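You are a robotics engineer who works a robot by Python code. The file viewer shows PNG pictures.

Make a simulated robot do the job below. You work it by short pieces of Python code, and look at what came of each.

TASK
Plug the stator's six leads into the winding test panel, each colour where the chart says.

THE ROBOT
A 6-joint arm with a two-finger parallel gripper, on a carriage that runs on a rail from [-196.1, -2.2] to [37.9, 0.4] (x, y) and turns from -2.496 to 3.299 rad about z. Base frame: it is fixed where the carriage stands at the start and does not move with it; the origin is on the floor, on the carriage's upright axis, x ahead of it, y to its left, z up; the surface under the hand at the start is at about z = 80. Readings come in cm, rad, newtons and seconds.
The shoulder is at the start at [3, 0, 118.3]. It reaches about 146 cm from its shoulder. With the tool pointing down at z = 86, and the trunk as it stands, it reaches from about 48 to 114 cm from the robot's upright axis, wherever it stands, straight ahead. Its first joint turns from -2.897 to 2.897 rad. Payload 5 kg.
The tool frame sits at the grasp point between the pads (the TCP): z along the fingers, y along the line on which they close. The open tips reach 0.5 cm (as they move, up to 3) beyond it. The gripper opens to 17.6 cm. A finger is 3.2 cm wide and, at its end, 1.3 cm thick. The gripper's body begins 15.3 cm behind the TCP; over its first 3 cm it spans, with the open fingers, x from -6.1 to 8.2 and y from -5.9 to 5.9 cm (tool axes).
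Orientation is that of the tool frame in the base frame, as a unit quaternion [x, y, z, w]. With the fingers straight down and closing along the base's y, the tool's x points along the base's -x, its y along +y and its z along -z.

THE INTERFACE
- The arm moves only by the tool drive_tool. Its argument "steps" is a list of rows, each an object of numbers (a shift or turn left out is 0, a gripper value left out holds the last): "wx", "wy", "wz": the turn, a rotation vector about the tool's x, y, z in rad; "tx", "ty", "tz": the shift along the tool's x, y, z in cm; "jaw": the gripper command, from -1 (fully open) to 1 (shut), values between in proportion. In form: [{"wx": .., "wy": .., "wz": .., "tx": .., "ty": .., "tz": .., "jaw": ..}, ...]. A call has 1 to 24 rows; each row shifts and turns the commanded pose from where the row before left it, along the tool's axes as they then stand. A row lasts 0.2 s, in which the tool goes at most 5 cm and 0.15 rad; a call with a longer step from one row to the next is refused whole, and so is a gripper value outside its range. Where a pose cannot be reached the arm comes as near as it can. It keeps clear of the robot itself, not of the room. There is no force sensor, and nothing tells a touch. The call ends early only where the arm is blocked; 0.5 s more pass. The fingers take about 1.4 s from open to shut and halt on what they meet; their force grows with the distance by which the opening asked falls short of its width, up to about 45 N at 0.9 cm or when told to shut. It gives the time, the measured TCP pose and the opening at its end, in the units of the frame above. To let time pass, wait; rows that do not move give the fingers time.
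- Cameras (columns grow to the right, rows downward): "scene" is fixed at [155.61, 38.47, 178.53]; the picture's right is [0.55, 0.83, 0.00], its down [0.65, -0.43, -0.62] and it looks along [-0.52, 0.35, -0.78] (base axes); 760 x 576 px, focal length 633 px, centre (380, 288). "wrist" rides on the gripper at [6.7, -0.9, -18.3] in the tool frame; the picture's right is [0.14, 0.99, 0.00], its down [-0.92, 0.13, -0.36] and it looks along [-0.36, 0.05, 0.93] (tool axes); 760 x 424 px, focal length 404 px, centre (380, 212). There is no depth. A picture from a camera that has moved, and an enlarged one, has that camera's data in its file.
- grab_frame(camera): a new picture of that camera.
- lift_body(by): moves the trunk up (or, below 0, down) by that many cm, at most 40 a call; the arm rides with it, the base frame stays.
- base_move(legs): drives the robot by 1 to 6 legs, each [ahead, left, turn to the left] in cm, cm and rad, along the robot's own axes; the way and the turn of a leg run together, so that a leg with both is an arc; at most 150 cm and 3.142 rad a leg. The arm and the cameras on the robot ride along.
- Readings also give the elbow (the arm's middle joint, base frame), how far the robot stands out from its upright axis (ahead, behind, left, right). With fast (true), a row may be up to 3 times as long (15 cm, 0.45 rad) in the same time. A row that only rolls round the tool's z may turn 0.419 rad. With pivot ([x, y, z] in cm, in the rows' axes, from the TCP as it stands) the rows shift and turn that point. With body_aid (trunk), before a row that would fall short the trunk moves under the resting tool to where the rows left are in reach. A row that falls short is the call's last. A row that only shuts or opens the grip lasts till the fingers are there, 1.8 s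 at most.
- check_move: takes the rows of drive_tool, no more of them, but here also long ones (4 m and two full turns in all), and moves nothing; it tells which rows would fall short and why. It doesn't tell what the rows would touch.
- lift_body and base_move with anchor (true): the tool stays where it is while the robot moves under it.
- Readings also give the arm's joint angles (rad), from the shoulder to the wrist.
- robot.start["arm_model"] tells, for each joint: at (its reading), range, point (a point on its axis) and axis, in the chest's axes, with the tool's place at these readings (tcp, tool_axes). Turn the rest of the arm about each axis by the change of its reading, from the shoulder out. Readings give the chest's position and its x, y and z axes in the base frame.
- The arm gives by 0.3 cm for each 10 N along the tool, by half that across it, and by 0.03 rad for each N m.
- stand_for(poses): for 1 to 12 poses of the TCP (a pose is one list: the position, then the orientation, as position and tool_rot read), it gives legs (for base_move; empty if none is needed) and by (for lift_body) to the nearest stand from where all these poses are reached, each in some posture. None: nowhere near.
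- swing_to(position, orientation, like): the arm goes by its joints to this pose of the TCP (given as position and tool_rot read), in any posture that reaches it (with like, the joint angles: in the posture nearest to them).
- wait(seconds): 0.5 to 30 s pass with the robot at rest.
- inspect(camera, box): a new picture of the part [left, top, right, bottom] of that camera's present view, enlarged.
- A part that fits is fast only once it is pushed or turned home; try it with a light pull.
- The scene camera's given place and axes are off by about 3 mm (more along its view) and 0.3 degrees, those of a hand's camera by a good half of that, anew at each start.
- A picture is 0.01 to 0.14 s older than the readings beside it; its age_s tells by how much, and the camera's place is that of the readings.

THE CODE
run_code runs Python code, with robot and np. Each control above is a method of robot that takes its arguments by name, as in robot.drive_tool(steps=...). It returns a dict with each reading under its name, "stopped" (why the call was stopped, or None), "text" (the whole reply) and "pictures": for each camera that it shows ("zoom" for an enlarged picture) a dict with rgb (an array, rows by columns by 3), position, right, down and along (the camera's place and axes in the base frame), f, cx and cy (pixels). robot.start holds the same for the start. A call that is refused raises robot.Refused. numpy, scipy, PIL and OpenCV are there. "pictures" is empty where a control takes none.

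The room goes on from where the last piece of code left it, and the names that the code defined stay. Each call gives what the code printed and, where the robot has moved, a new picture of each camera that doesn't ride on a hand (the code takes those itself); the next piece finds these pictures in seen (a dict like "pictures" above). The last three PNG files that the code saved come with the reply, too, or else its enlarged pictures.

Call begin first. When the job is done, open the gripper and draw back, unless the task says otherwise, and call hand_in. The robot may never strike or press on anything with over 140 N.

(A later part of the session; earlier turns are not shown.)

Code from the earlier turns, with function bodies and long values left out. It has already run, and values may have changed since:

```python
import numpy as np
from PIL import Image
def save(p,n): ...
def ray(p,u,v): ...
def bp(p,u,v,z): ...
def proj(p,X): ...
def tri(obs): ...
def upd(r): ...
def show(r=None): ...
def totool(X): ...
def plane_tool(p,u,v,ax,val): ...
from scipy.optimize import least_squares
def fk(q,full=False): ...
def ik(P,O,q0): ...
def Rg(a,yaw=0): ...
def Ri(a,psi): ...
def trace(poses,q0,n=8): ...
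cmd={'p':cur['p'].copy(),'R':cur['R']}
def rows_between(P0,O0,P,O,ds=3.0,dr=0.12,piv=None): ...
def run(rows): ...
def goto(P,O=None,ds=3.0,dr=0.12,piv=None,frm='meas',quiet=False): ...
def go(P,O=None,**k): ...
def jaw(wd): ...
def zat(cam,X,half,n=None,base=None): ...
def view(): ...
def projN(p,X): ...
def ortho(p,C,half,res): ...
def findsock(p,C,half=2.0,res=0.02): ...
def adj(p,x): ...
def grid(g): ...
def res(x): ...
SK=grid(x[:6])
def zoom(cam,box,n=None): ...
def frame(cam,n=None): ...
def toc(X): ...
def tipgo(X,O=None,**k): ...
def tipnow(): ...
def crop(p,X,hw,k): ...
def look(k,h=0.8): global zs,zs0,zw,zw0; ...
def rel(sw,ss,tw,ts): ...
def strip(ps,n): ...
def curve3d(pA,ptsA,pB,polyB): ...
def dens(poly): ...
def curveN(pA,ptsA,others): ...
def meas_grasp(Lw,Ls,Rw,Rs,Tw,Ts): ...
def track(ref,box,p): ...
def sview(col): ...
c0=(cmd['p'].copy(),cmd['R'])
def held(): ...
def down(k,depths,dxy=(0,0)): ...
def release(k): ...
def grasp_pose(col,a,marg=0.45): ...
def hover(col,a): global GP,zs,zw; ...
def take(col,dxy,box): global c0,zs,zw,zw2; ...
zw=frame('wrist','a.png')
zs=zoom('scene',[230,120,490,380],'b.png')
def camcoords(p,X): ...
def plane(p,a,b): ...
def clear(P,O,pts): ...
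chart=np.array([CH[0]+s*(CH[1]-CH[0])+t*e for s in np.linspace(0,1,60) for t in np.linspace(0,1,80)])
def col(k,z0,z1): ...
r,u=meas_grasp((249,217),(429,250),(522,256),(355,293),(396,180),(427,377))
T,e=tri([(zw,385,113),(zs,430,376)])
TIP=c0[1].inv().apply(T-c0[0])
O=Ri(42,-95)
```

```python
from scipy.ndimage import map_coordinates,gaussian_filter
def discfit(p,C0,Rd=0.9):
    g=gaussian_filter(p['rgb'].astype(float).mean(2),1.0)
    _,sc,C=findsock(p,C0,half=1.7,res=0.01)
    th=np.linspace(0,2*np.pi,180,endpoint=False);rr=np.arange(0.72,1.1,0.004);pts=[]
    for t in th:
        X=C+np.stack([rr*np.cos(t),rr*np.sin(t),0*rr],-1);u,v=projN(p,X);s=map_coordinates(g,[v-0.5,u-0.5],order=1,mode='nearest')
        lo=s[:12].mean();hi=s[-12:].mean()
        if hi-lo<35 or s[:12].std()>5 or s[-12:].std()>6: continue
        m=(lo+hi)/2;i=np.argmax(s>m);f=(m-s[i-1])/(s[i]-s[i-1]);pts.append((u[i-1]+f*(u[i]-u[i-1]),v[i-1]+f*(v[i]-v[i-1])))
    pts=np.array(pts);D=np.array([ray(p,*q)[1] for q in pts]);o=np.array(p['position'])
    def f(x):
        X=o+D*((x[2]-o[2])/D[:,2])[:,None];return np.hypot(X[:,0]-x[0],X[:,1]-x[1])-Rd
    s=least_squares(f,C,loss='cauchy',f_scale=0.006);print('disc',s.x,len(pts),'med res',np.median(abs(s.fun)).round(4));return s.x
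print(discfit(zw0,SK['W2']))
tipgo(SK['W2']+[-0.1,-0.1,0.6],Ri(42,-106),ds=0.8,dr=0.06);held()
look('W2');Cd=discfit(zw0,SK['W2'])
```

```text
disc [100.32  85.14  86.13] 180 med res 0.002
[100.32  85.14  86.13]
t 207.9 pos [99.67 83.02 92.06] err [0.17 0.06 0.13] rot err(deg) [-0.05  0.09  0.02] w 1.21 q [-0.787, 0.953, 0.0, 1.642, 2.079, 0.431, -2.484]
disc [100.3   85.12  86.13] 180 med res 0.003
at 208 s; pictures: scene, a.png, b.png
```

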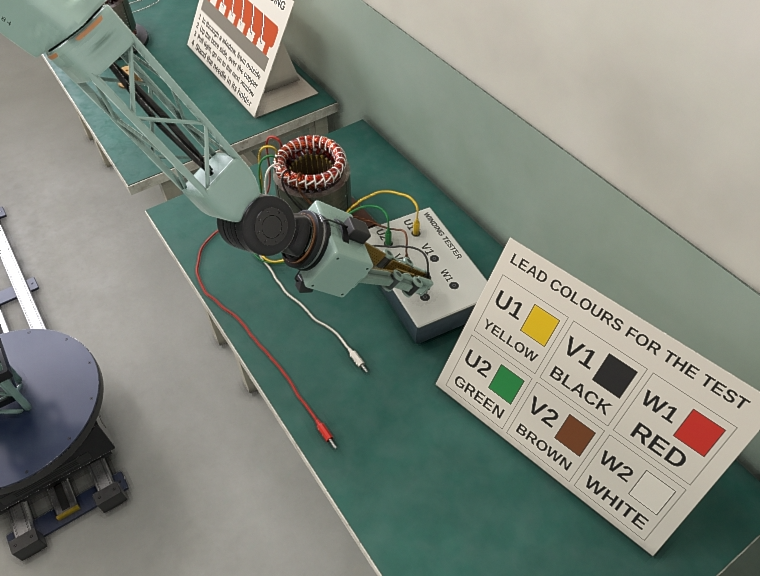

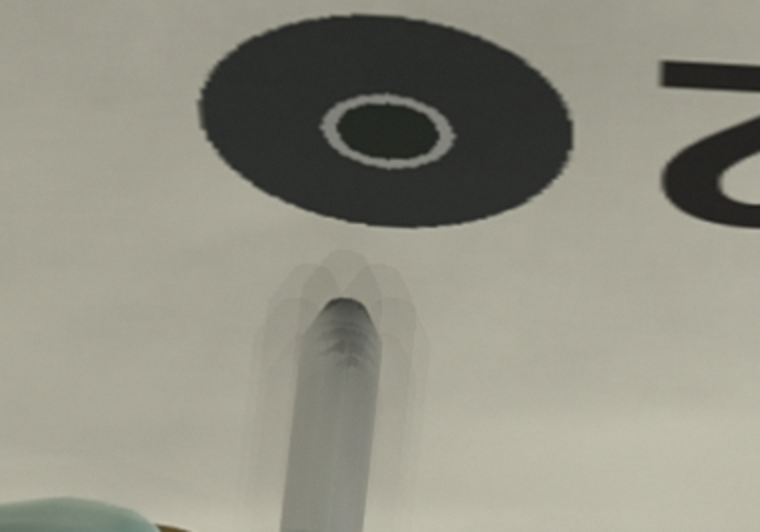

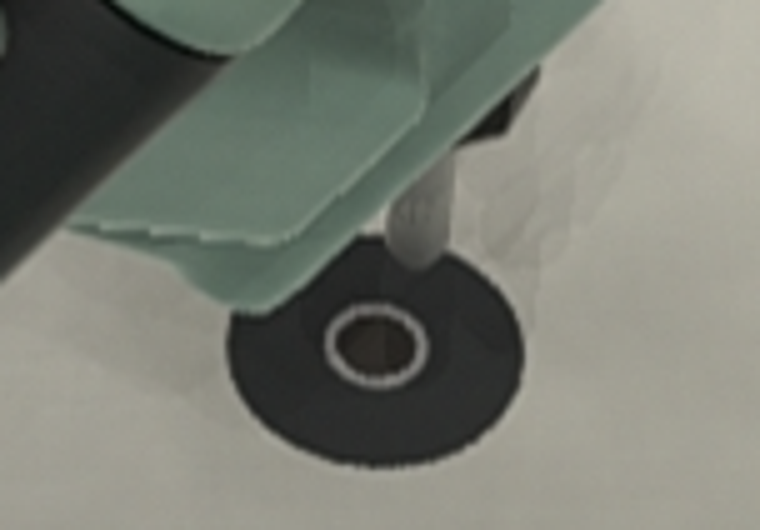

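```python
d=rel((388,131),(377,344),(346,307),(417,258))
TC=camcoords(zw0,Cd+[0,0,0.04]+d);print(TC,proj(zw,Cd+[0,0,0.04]+d))
def wrel(k):
    C=discfit(zw0,SK[k])+[0,0,0.04];Tw=zw0['position']+TC[0]*zw0['right']+TC[1]*zw0['down']+TC[2]*zw0['along']
    print('rel',Tw-C,'tip px',proj(zw,Tw));return Tw-C
tipgo([97,81,91],Ri(42,-90),ds=1.2,dr=0.08);held()
O=Ri(42,-50)
tipgo([92,82,95.5],Ri(42,-70),ds=1.2,dr=0.08);held()
tipgo([92,91,95.5],O,ds=1.2,dr=0.08);held()
tipgo(SK['V1']+[0.3,0.3,5],O,ds=1.2);held()
zw=frame('wrist','a.png');zoom('scene',[230,120,490,380],'b.png');
```

```text
sock [100.32  85.31  86.07] [array([2.8, 3.9]), array([-0.5,  3.7])] tip [100.46  85.44  86.97] [array([2.9, 4. ]), array([-0.5,  3.8])] rel [0.14 0.14 0.91]
[ 0.1  -4.22 23.36] [343.2 309.7]
t 210.0 pos [97.16 78.67 96.57] err [0.21 0.03 0.24] rot err(deg) [-0.12  0.41  0.27] w 1.21 q [-0.705, 0.895, 0.0, 1.655, 1.604, 0.611, -2.285]
t 212.1 pos [ 92.97  79.86 101.  ] err [0.21 0.09 0.17] rot err(deg) [-0.24  0.36  0.34] w 1.21 q [-0.698, 0.899, 0.0, 1.508, 1.204, 0.852, -2.131]
t 214.6 pos [ 93.5   89.12 101.  ] err [ 0.02 -0.04  0.17] rot err(deg) [ 0.15  0.14 -0.15] w 1.21 q [-0.749, 1.114, 0.0, 0.983, 0.927, 1.197, -1.953]
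t 216.1 pos [95.54 90.92 96.51] err [ 0.14 -0.01  0.18] rot err(deg) [-0.07  0.31  0.14] w 1.21 q [-0.749, 1.215, 0.0, 0.843, 0.911, 1.229, -1.92]
at 216 s; pictures: scene, a.png, b.png
```

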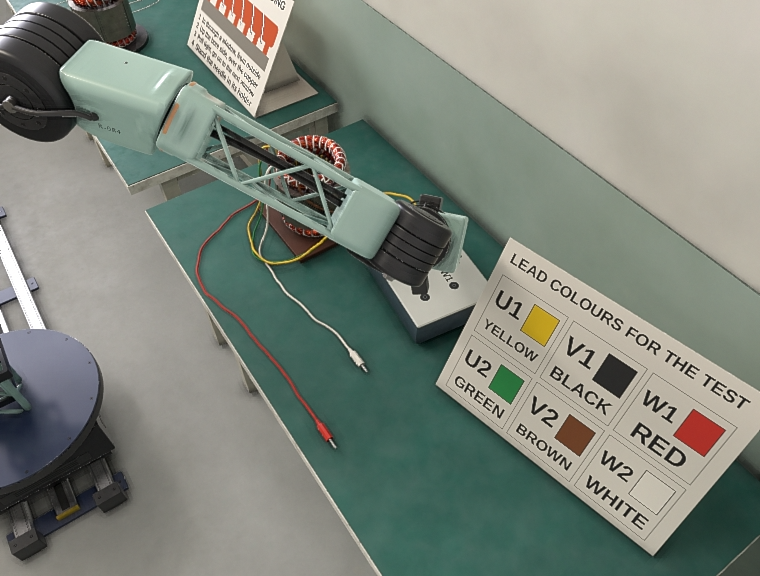

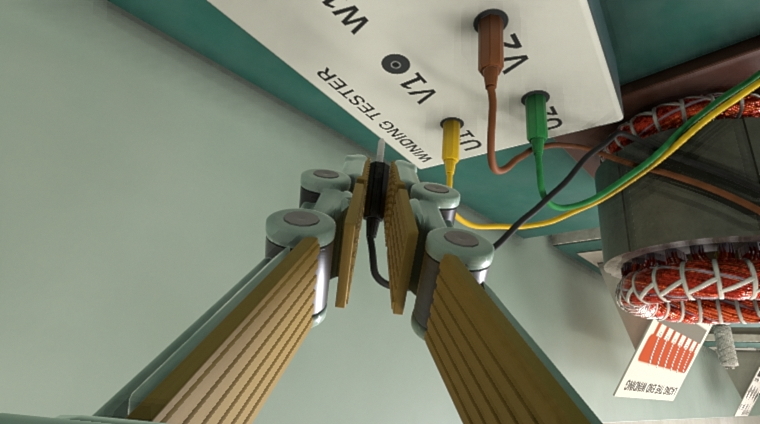

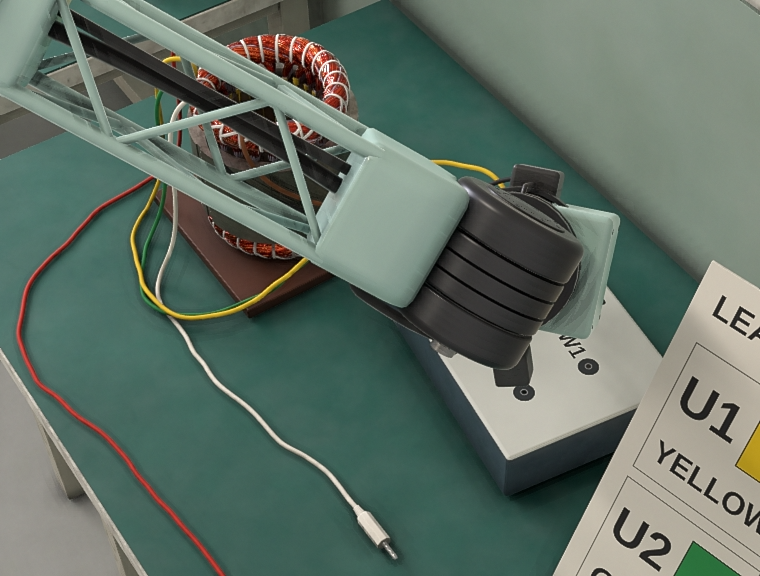

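```python
tipgo(SK['V1']+[-0.1,0,0.7],O,ds=0.8);held()
look('V1');d=wrel('V1');frame('wrist','b.png');
```

```text
t 217.6 pos [95.24 90.64 92.28] err [0.24 0.01 0.25] rot err(deg) [-0.07  0.31  0.14] w 1.21 q [-0.749, 1.246, 0.0, 0.864, 0.927, 1.197, -1.963]
disc [93.92 92.24 86.2 ] 180 med res 0.0019
rel [-0.13  0.1   1.01] tip px [365.59 321.25]
at 218 s; pictures: scene, a.png, b.png
```

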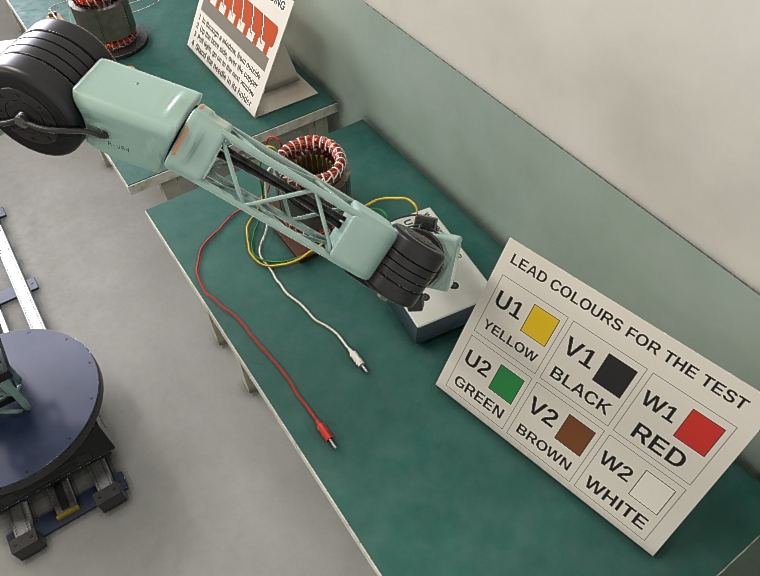

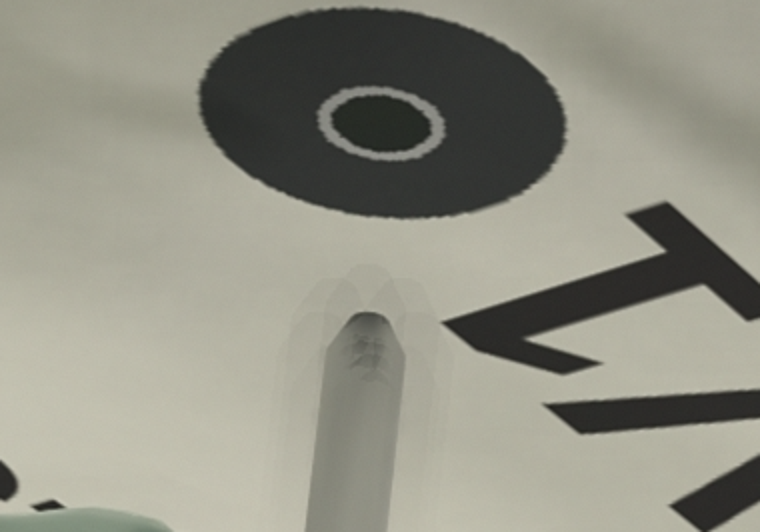

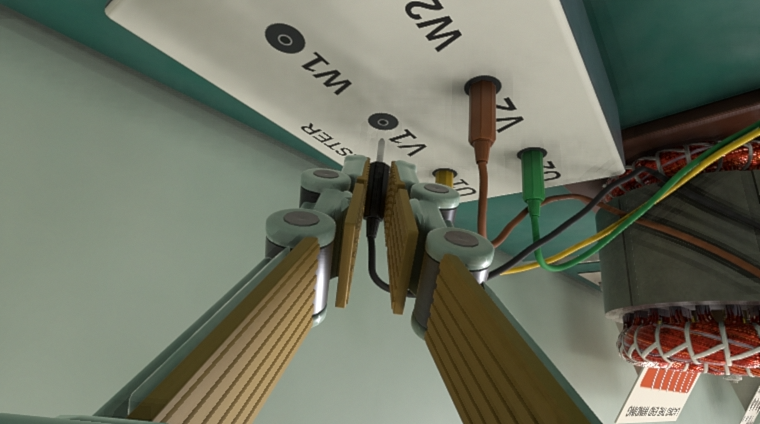

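```python
go(cmd['p']-d+[0,0,0.45],ds=0.25);held()
look('V1',0.5);d=wrel('V1')
```

```text
t 218.6 pos [95.44 90.64 91.68] err [0.31 0.11 0.21] rot err(deg) [-0.07  0.31  0.14] w 1.21 q [-0.749, 1.251, 0.0, 0.86, 0.927, 1.194, -1.967]
disc [93.88 92.36 86.01] 175 med res 0.0016
rel [-0.    0.02  0.49] tip px [357.4 241.5]
at 219 s; pictures: scene, a.png, b.png
```

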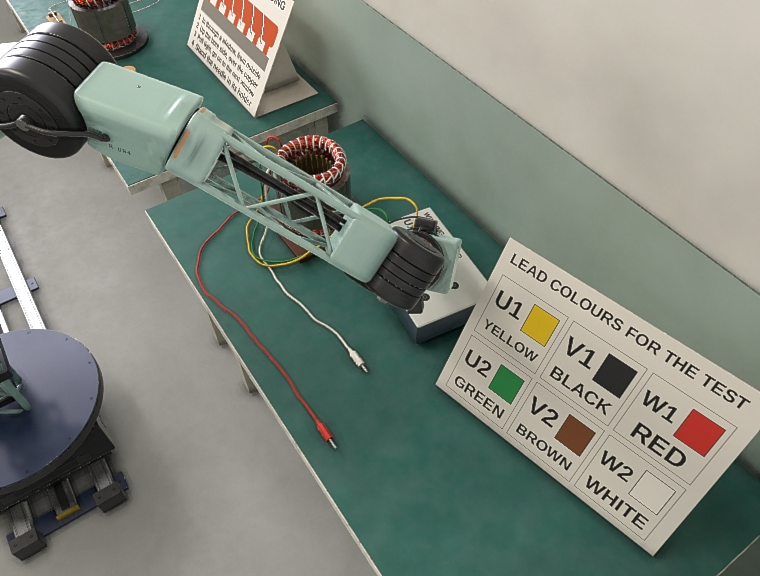

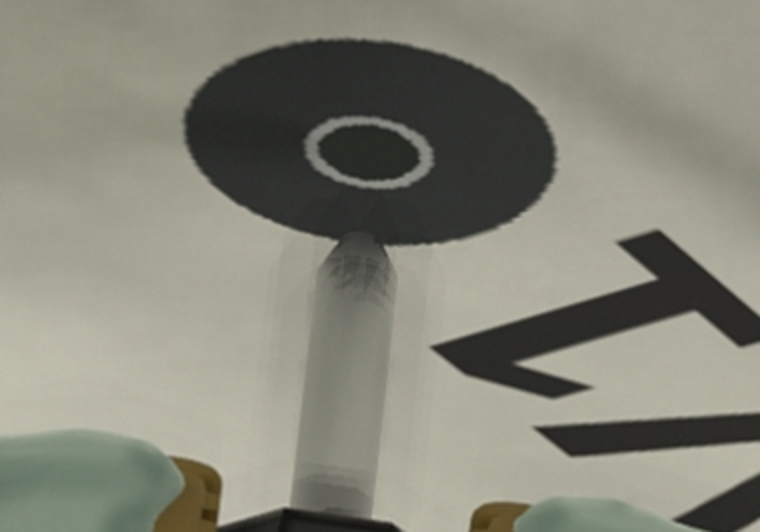

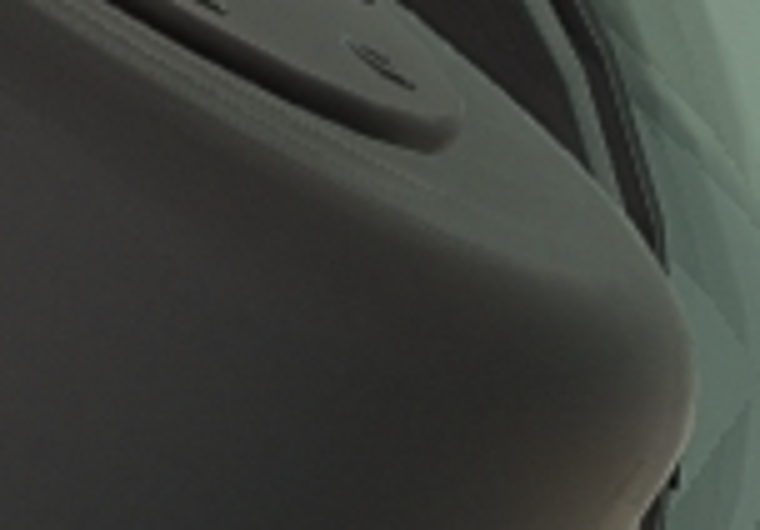

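```python
z0=cmd['p'][2]-d[2]
down('V1',[0.1,0.5,1.2])
save(zw,'a.png');frame('wrist','b.png');
```

```text
t 219.6 pos [95.25 90.52 91.  ] err [ 0.12 -0.01  0.11] rot err(deg) [-0.07  0.31  0.14] w 1.21 q [-0.749, 1.258, 0.0, 0.859, 0.927, 1.192, -1.97]
t 220.4 pos [95.23 90.52 90.61] err [ 0.1  -0.01  0.12] rot err(deg) [-0.07  0.31  0.14] w 1.21 q [-0.749, 1.264, 0.0, 0.857, 0.929, 1.19, -1.972]
t 221.8 pos [95.35 90.5  90.06] err [ 0.22 -0.03  0.27] rot err(deg) [0.17 0.36 0.26] w 1.21 q [-0.747, 1.269, 0.0, 0.859, 0.935, 1.187, -1.983]
at 222 s; pictures: scene, c.png, a.png, b.png
```

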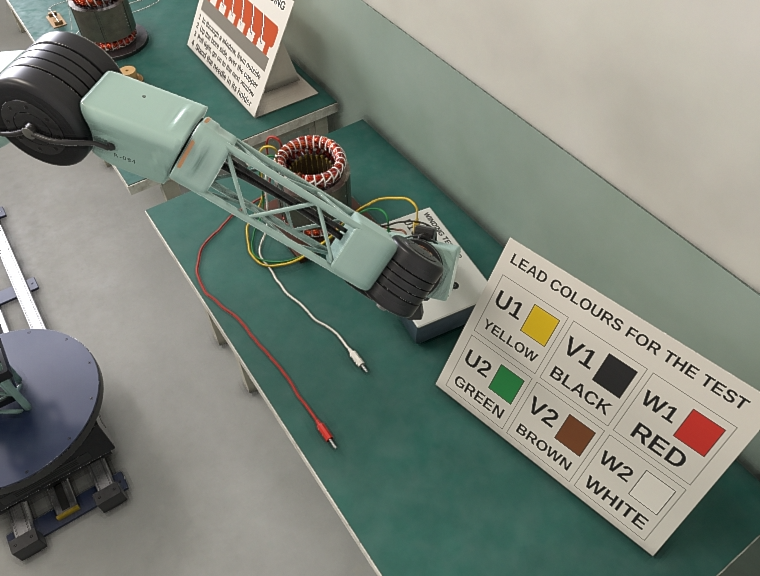

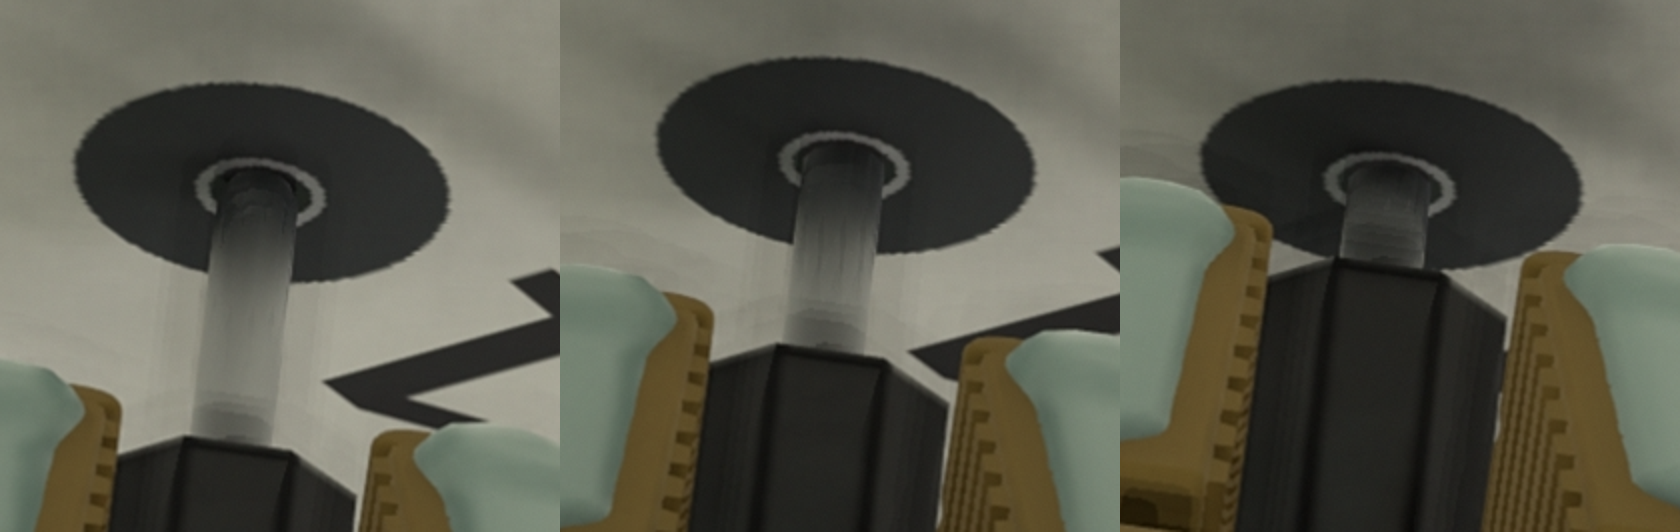

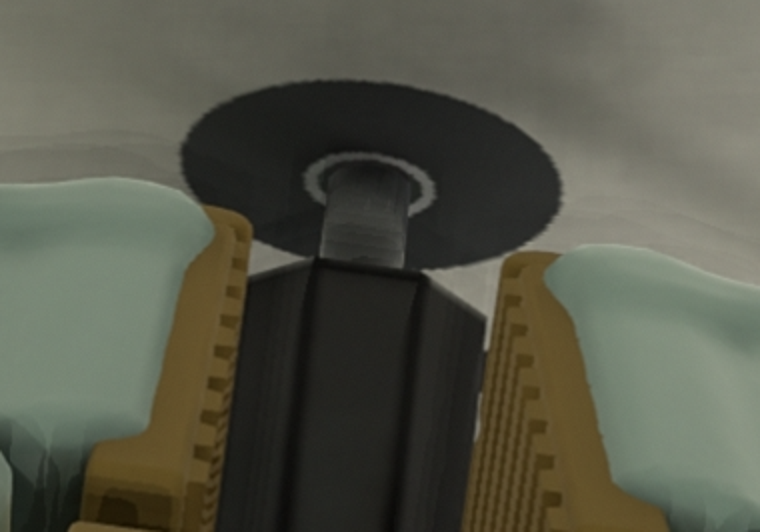

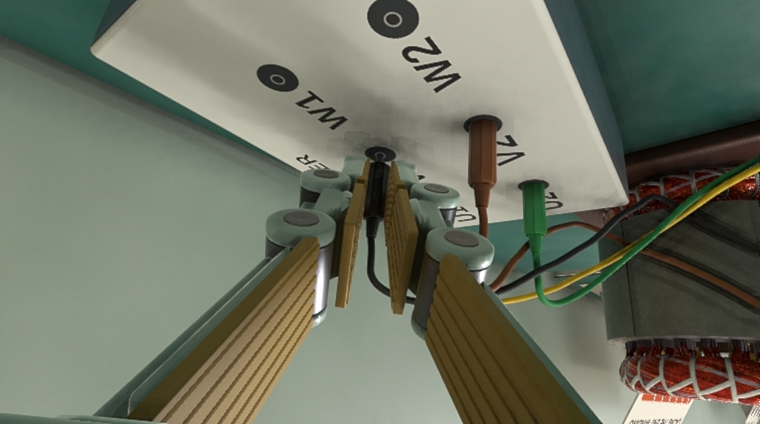

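```python
def bright(ps,n,g=0.55):
    im=np.hstack([p['rgb'][:,100:660] for p in ps]).astype(float)/255
    Image.fromarray((im**g*255).astype('uint8')).save(n)
def down(k,depths,dxy=(0,0)):
    ps=[]
    for i,dp in enumerate(depths):
        P=cmd['p'].copy();P[2]=z0-dp
        if i==0:P[:2]+=dxy
        go(P,ds=0.17);held();ps.append(crop(zat('wrist',SK[k]+[0,0,0.5],63),SK[k]+[0,0,0.5],190,2))
    bright(ps,'c.png')
down('V1',[1.9,2.35,2.65])
```

```text
t 223.1 pos [95.34 90.58 89.78] err [0.21 0.05 0.69] rot err(deg) [0.22 0.33 0.12] w 1.21 q [-0.747, 1.274, 0.0, 0.855, 0.939, 1.187, -1.986]
t 224.0 pos [95.21 90.58 89.32] err [0.08 0.05 0.68] rot err(deg) [0.22 0.33 0.12] w 1.21 q [-0.747, 1.279, 0.0, 0.853, 0.939, 1.185, -1.988]
t 224.7 pos [95.22 90.57 89.31] err [0.09 0.04 0.97] rot err(deg) [0.56 0.46 0.13] w 1.21 q [-0.745, 1.283, 0.0, 0.852, 0.942, 1.189, -1.991]
at 225 s; pictures: scene, c.png
```

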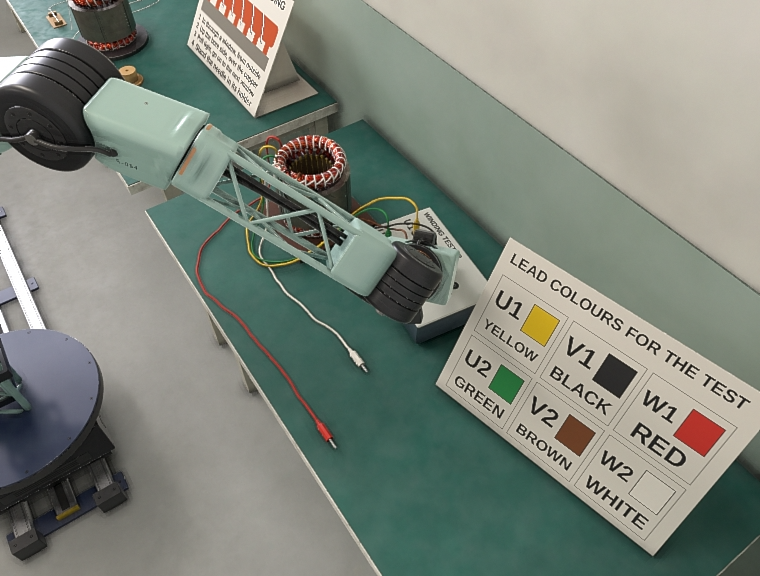

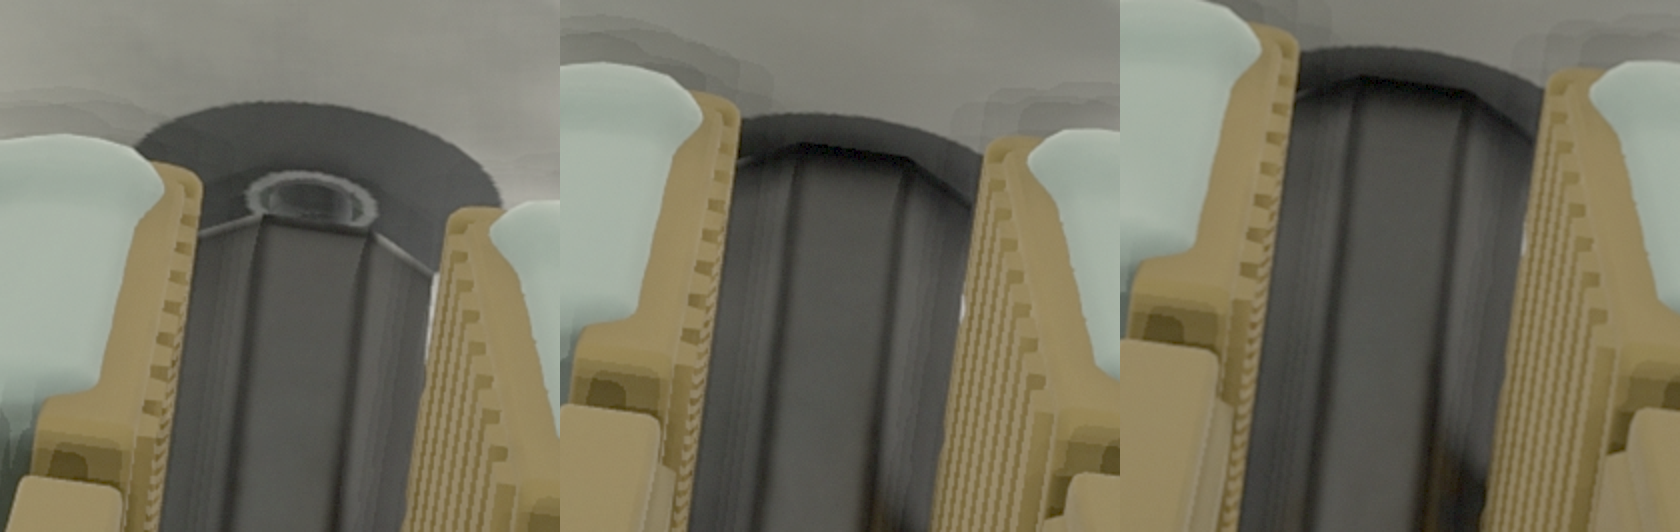

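```python
down('V1',[1.55,2.2,1.9])
jaw(2.0)
go(cmd['p']+cmd['R'].apply([0,0,-3]),ds=0.8)
zat('wrist',SK['V1']+[0,0,2],90,'a.png')
go(cmd['p']+cmd['R'].apply([0,0,-4])+[0,0,2],ds=1.2)
go(cmd['p']+[0,-6,10],ds=2)
go([100,66,106],Rg(0,-20))
zoom('scene',[230,120,490,380],'b.png');
```

```text
t 226.2 pos [95.18 90.62 89.35] err [ 0.05  0.09 -0.09] rot err(deg) [-0.3   0.18  0.04] w 1.21 q [-0.749, 1.274, 0.0, 0.857, 0.93, 1.18, -1.981]
t 227.2 pos [95.21 90.6  89.36] err [0.08 0.07 0.57] rot err(deg) [-0.03  0.29  0.23] w 1.21 q [-0.749, 1.279, 0.0, 0.85, 0.934, 1.187, -1.983]
t 227.8 pos [95.2  90.61 89.36] err [0.07 0.08 0.27] rot err(deg) [-0.03  0.29  0.23] w 1.21 q [-0.749, 1.278, 0.0, 0.853, 0.934, 1.185, -1.983]
width 2.08 None
t 229.7 pos [96.6  88.89 91.29] err [0.04 0.07 0.19] rot err(deg) [-0.05  0.35  0.09] w 2.08 q [-0.728, 1.253, 0.0, 0.867, 0.923, 1.203, -1.984]
t 231.1 pos [98.71 86.53 96.15] err [ 0.24 -0.02  0.38] rot err(deg) [-0.07  0.07  0.05] w 2.08 q [-0.698, 1.208, 0.0, 0.867, 0.901, 1.25, -1.962]
t 232.8 pos [ 98.62  80.75 106.07] err [0.15 0.2  0.3 ] rot err(deg) [-0.01  0.05 -0.08] w 2.08 q [-0.654, 1.045, 0.0, 1.025, 0.885, 1.281, -1.983]
t 235.0 pos [100.13  66.16 106.34] err [0.13 0.16 0.34] rot err(deg) [0.53 0.37 0.3 ] w 2.08 q [-0.782, 0.824, 0.0, 1.267, 0.01, 1.051, -2.028]
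at 235 s; pictures: scene, c.png, a.png, b.png
```

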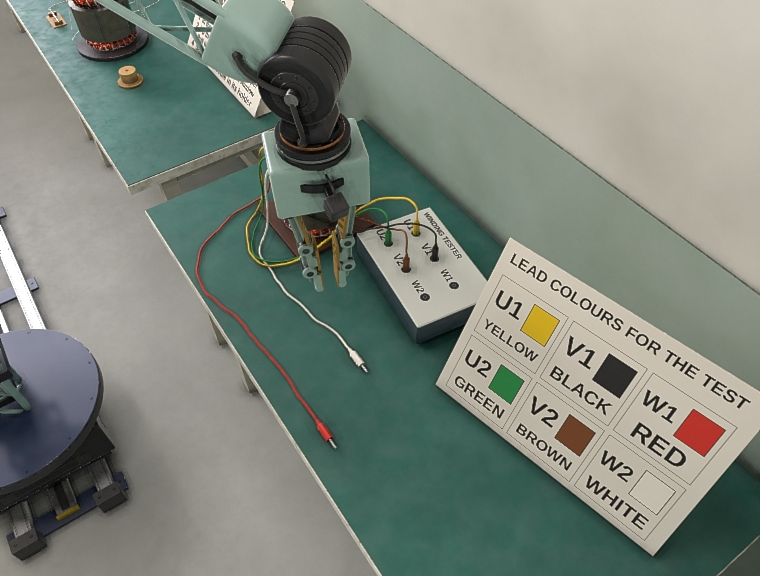

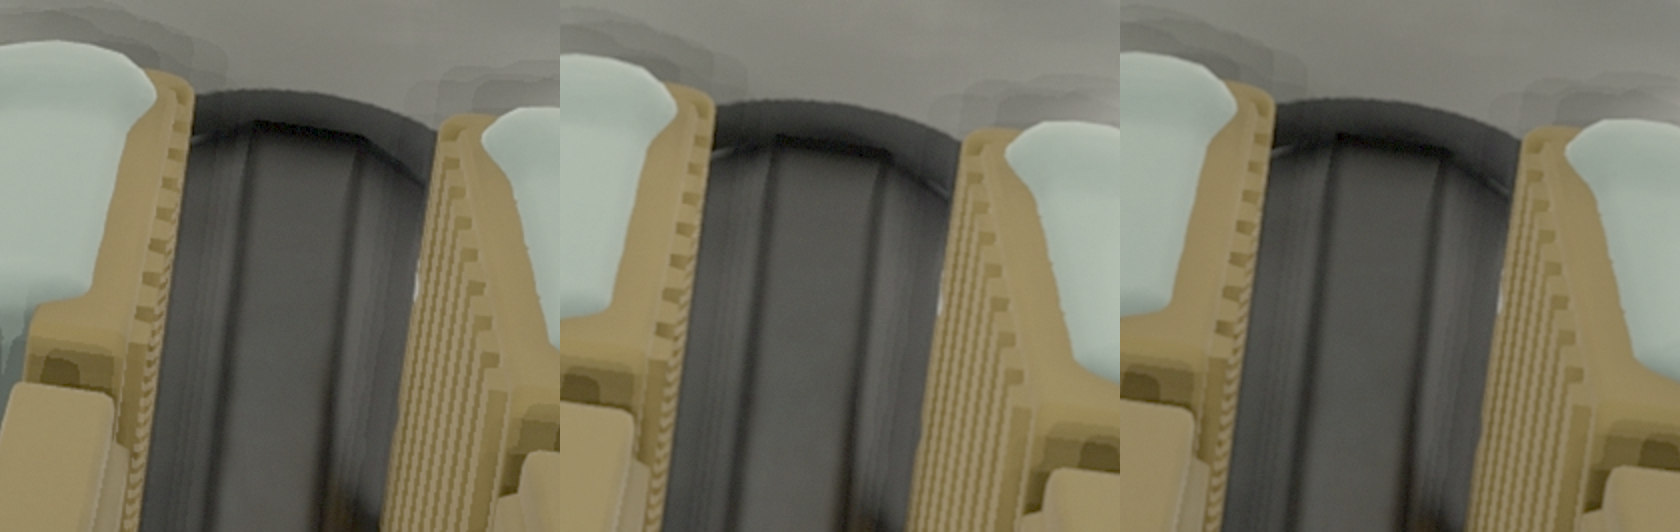

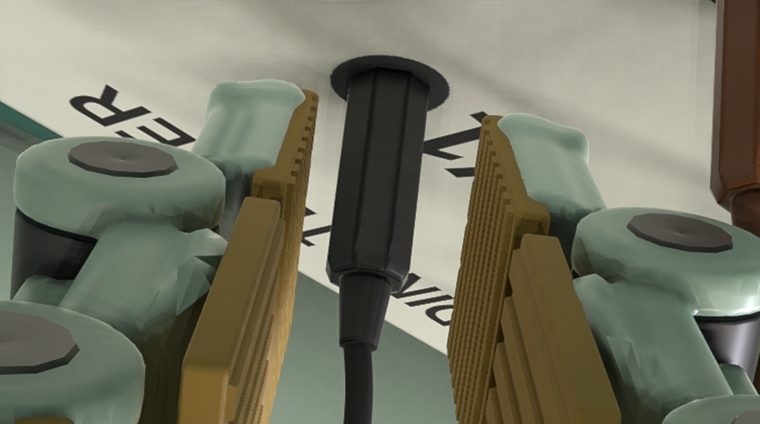

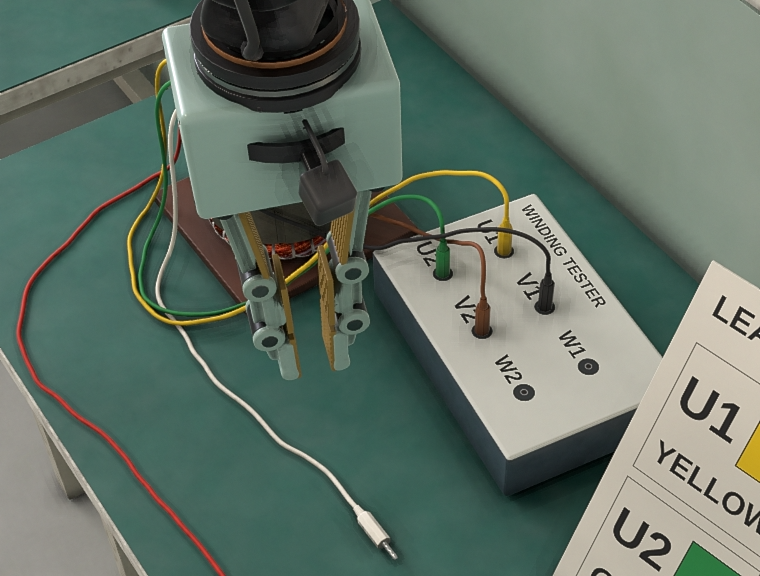

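```python
jaw(2.4)
go([106,58,96],Rg(40))
hover('red',50)
```

```text
width 2.48 None
t 237.8 pos [106.24  58.1   96.41] err [0.24 0.1  0.41] rot err(deg) [-0.08  0.23  0.22] w 2.48 q [-0.848, 0.799, 0.0, 1.812, -1.532, 0.496, -0.911]
[108.9   57.23  82.81]
t 239.4 pos [109.19  57.46  89.27] err [0.29 0.23 0.46] rot err(deg) [0.   0.35 0.  ] w 2.48 q [-0.853, 0.937, 0.0, 1.838, -1.972, 0.668, -0.445]
t 240.7 pos [109.05  57.37  84.84] err [0.15 0.14 0.53] rot err(deg) [0.   0.35 0.  ] w 2.48 q [-0.853, 1.0, 0.0, 1.826, -2.03, 0.689, -0.374]
at 241 s; pictures: scene, a.png, b.png
```

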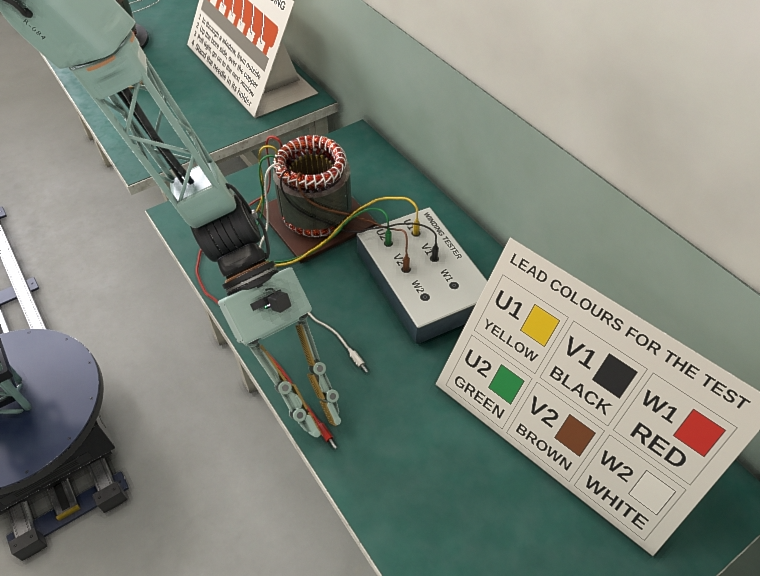

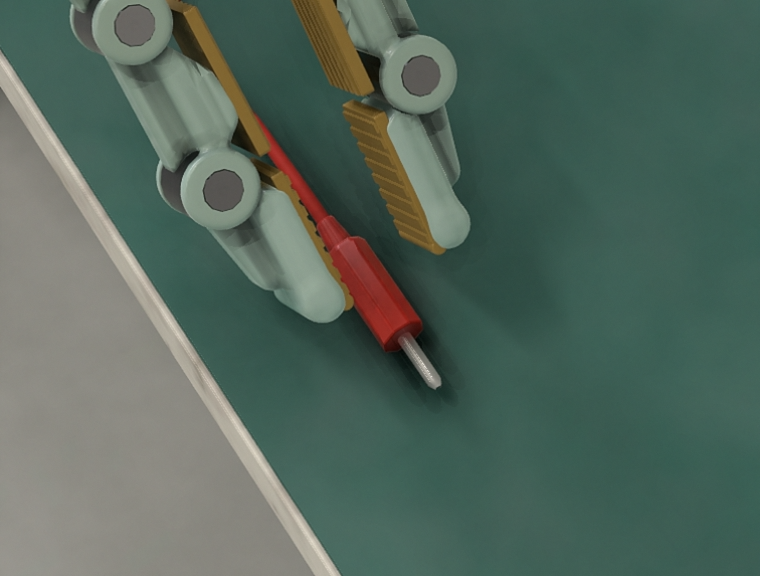

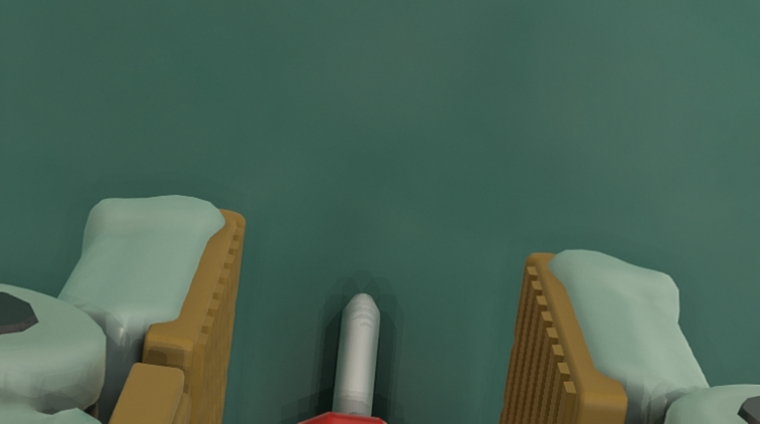

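```python
cmd['p']=cmd['p']+[0.15,0.1,0.32]
r,u=meas_grasp((243,215),(443,251),(529,257),(350,306),(362,296),(437,385))
go(cmd['p']+[0,0,-0.3],ds=0.3);zs=sview('red')
take('red',(np.clip(-2.25-u[0],-.5,.4),-0.8*r[1]),(195,165,253,223))
```

```text
[112.5   58.56  84.07] [112.49  55.83  83.98] [114.24  57.2   80.53] [array([-3.2, -1.1]), array([-1. ,  0.5])] [array([14.1,  5.6]), array([ 4.8, -1.7])] [array([6.9, 2.6]), array([ 2.6, -1.1])] lower corner rel tip [-3.81 -0.    1.05] upper [-1.75 -0.    3.5 ]
t 241.4 pos [109.21  57.3   84.39] err [ 0.16 -0.03  0.06] rot err(deg) [0.   0.35 0.  ] w 2.48 q [-0.852, 1.004, 0.0, 1.824, -2.032, 0.689, -0.37]
t 242.3 pos [108.58  57.22  83.42] err [ 0.03 -0.11  0.09] rot err(deg) [0.06 0.31 0.15] w 2.48 q [-0.859, 1.018, 0.0, 1.829, -2.047, 0.702, -0.344]
  z 83.33 (array([-7.49,  0.27]), 0.96)
t 242.8 pos [108.62  57.28  83.22] err [ 0.07 -0.05  0.06] rot err(deg) [0.06 0.35 0.15] w 2.48 q [-0.859, 1.021, 0.0, 1.826, -2.044, 0.7, -0.347]
  z 83.16 (array([-2.37,  4.39]), 0.96)
t 243.2 pos [108.61  57.15  82.96] err [ 0.06 -0.18 -0.03] rot err(deg) [0.06 0.35 0.15] w 2.48 q [-0.857, 1.021, 0.0, 1.827, -2.049, 0.702, -0.34]
  z 82.99 (array([-6.07,  7.21]), 0.97)
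t 243.6 pos [108.61  57.15  82.95] err [ 0.06 -0.18  0.13] rot err(deg) [0.06 0.31 0.15] w 2.48 q [-0.857, 1.023, 0.0, 1.827, -2.051, 0.702, -0.339]
  z 82.82 (array([-6.1 ,  9.03]), 0.98)
t 244.1 pos [108.6   57.15  82.94] err [ 0.05 -0.18  0.29] rot err(deg) [ 0.1  -0.05  0.05] w 2.48 q [-0.859, 1.025, 0.0, 1.827, -2.053, 0.705, -0.337]
  z 82.65 (array([-6.37,  8.64]), 0.96)
width 1.22 None
t 246.7 pos [108.43  57.11  84.65] err [ 0.08 -0.22 -0.  ] rot err(deg) [0.  0.1 0. ] w 1.22 q [-0.86, 0.998, 0.0, 1.838, -2.033, 0.7, -0.358]
at 247 s; pictures: scene, a.png, b.png, c.png
```

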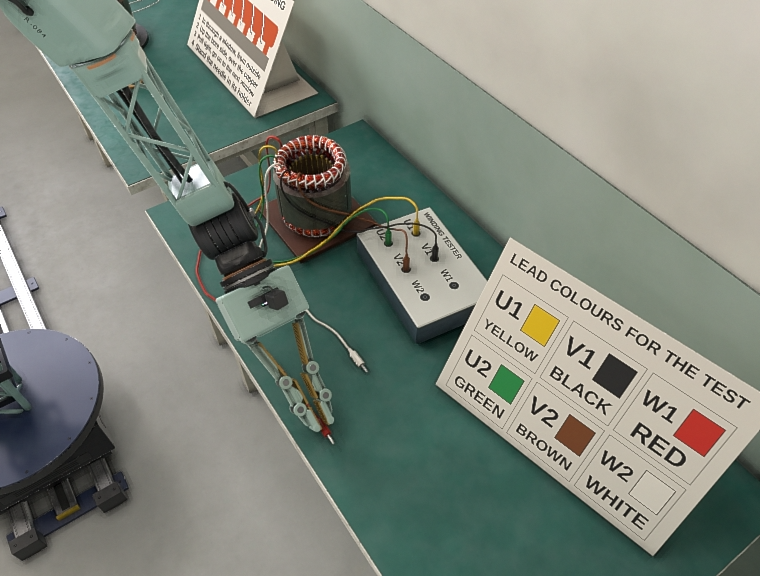

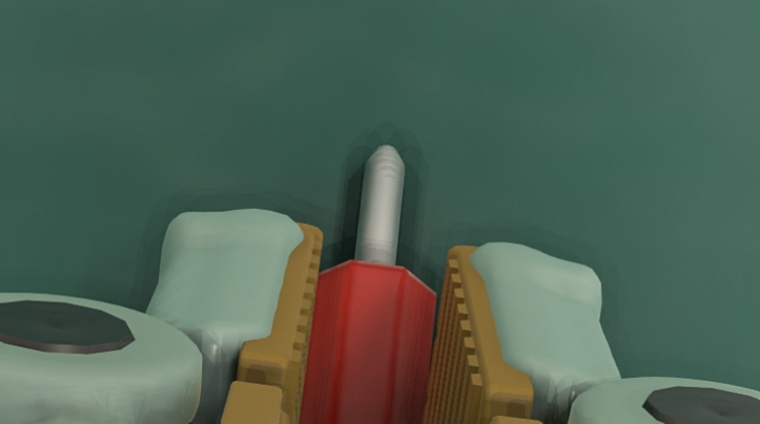

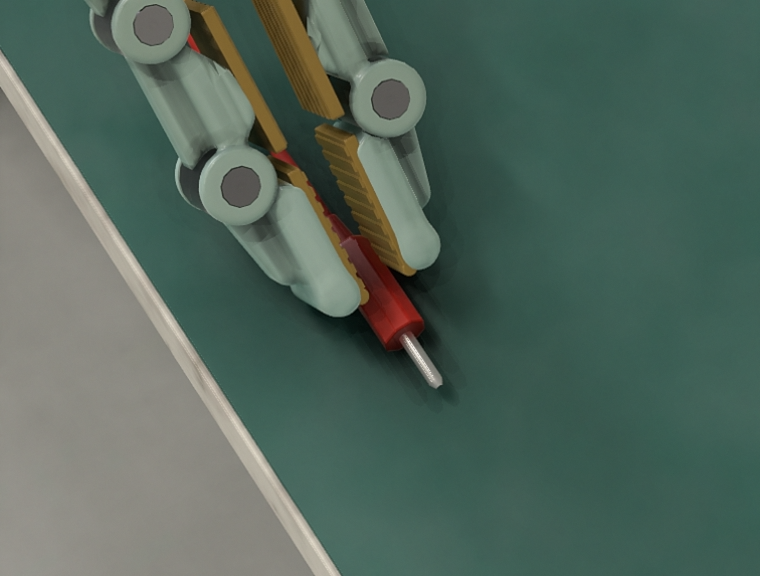

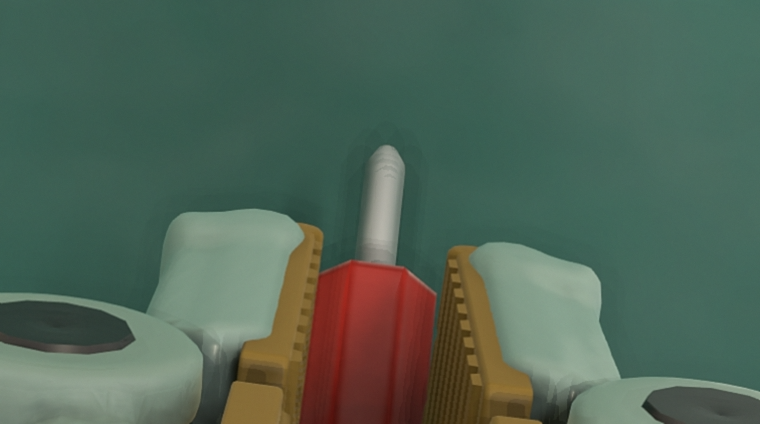

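```python
T,e=tri([(zw,386,149),(zs,438,385)]);TIP=c0[1].inv().apply(T-c0[0]);print(T,e,TIP)
O=Ri(50,-95)
for X in ([97,91,97],SK['W1']+[0,0,8],SK['W1']+[0,0,3],SK['W1']+[0,0,-2]): print(clear(np.array(X)-O.apply(TIP),O,chart))
go(cmd['p']+[-4,1,11],ds=1.5);held()
tipgo([99,63,96],Rg(0),dr=0.1);held()
tipgo([90,72,99],Ri(50,-80),dr=0.1);held()
tipgo([88,87,100],Ri(50,-80),ds=1.5);held()
tipgo([97,91.5,98],O,ds=1.2,dr=0.06);held()
tipgo(SK['W1']+[0,0,7],O,ds=1.2);held()
tipgo(SK['W1']+[0,0,3],O,ds=1.2);held()
zw=frame('wrist','a.png');zoom('scene',[230,120,490,380],'b.png');
```

```text
[114.29  57.2   80.61] [array([7.5, 2.8]), array([ 2.7, -1.2])] [1.85 0.05 6.02]
(np.float64(10.8), 'k1')
(np.float64(6.8), 'k1')
(np.float64(7.3), 'k1')
(np.float64(6.8), 'prox')
t 248.9 pos [104.35  58.35  95.65] err [-0.    0.02 -0.  ] rot err(deg) [0.  0.1 0. ] w 1.22 q [-0.911, 0.834, 0.0, 1.904, -1.864, 0.679, -0.515]
t 251.9 pos [ 97.1   63.09 101.91] err [-0.05  0.04 -0.11] rot err(deg) [-0.34  0.11  0.  ] w 1.22 q [-0.784, 0.798, 0.0, 1.431, -0.003, 0.918, -2.363]
t 255.5 pos [ 90.47  69.44 104.77] err [-0.   -0.15 -0.03] rot err(deg) [-0.43  0.02  0.03] w 1.22 q [-0.677, 0.703, 0.0, 1.782, 1.183, 0.651, -2.054]
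t 258.1 pos [ 88.47  84.37 105.84] err [-0.   -0.22  0.04] rot err(deg) [-0.23 -0.2   0.21] w 1.22 q [-0.829, 0.789, 0.0, 1.548, 1.061, 0.625, -1.766]
t 260.7 pos [ 96.89  88.97 103.73] err [ 0.06 -0.08 -0.07] rot err(deg) [-0.1   0.14 -0.12] w 1.22 q [-0.836, 0.874, 0.0, 1.407, 1.002, 0.483, -1.477]
t 262.3 pos [100.83  88.77  98.72] err [-0.1  -0.28 -0.09] rot err(deg) [-0.02  0.16  0.06] w 1.22 q [-0.805, 0.96, 0.0, 1.333, 1.026, 0.499, -1.527]
t 263.5 pos [100.88  88.99  94.79] err [-0.05 -0.06 -0.02] rot err(deg) [-0.1   0.09  0.03] w 1.22 q [-0.805, 1.0, 0.0, 1.339, 1.103, 0.475, -1.614]
at 263 s; pictures: scene, a.png, b.png
```

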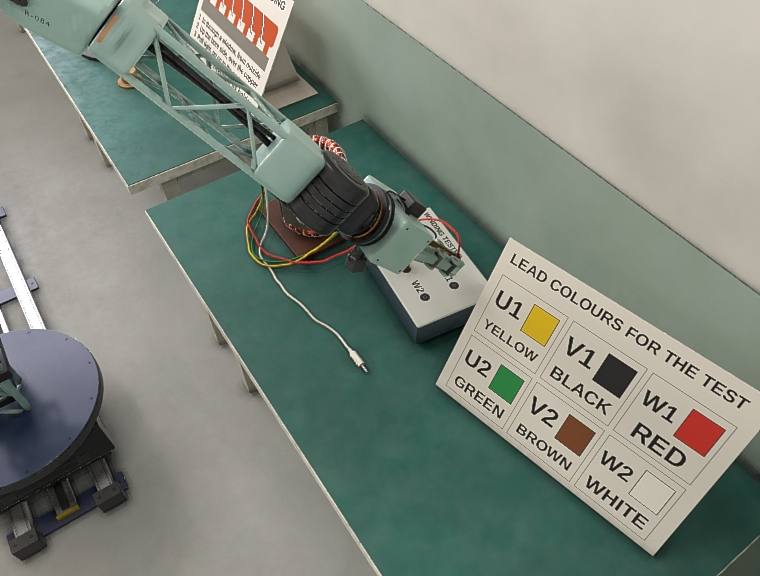

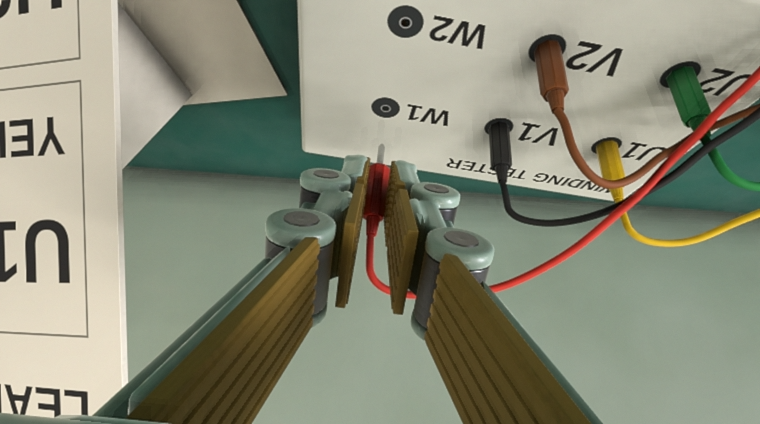

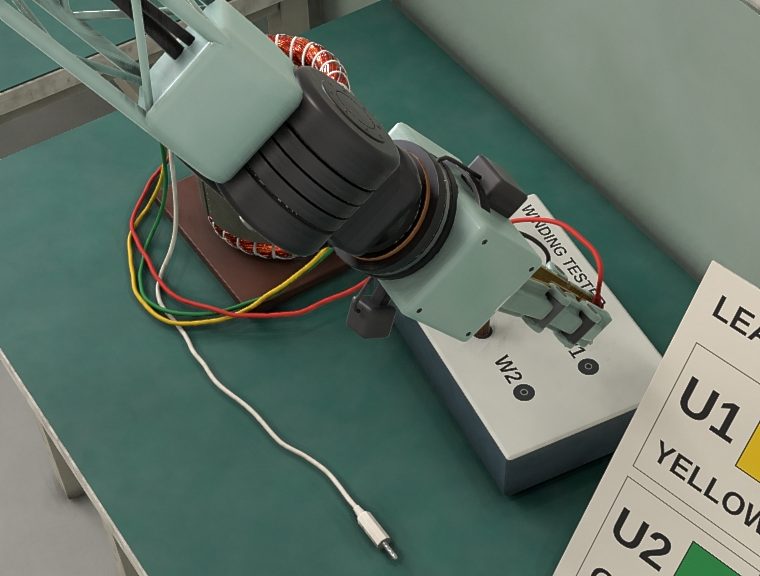

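```python
O=Ri(50,-104)
tipgo(SK['W1']+[0,0,0.8],O,ds=0.7,dr=0.05);held()
look('W1')
```

```text
t 264.8 pos [100.41  89.    92.43] err [-0.14 -0.1  -0.18] rot err(deg) [-0.42  0.23 -0.02] w 1.22 q [-0.84, 0.997, 0.0, 1.403, 1.232, 0.33, -1.609]
at 265 s; pictures: scene, a.png, b.png
```

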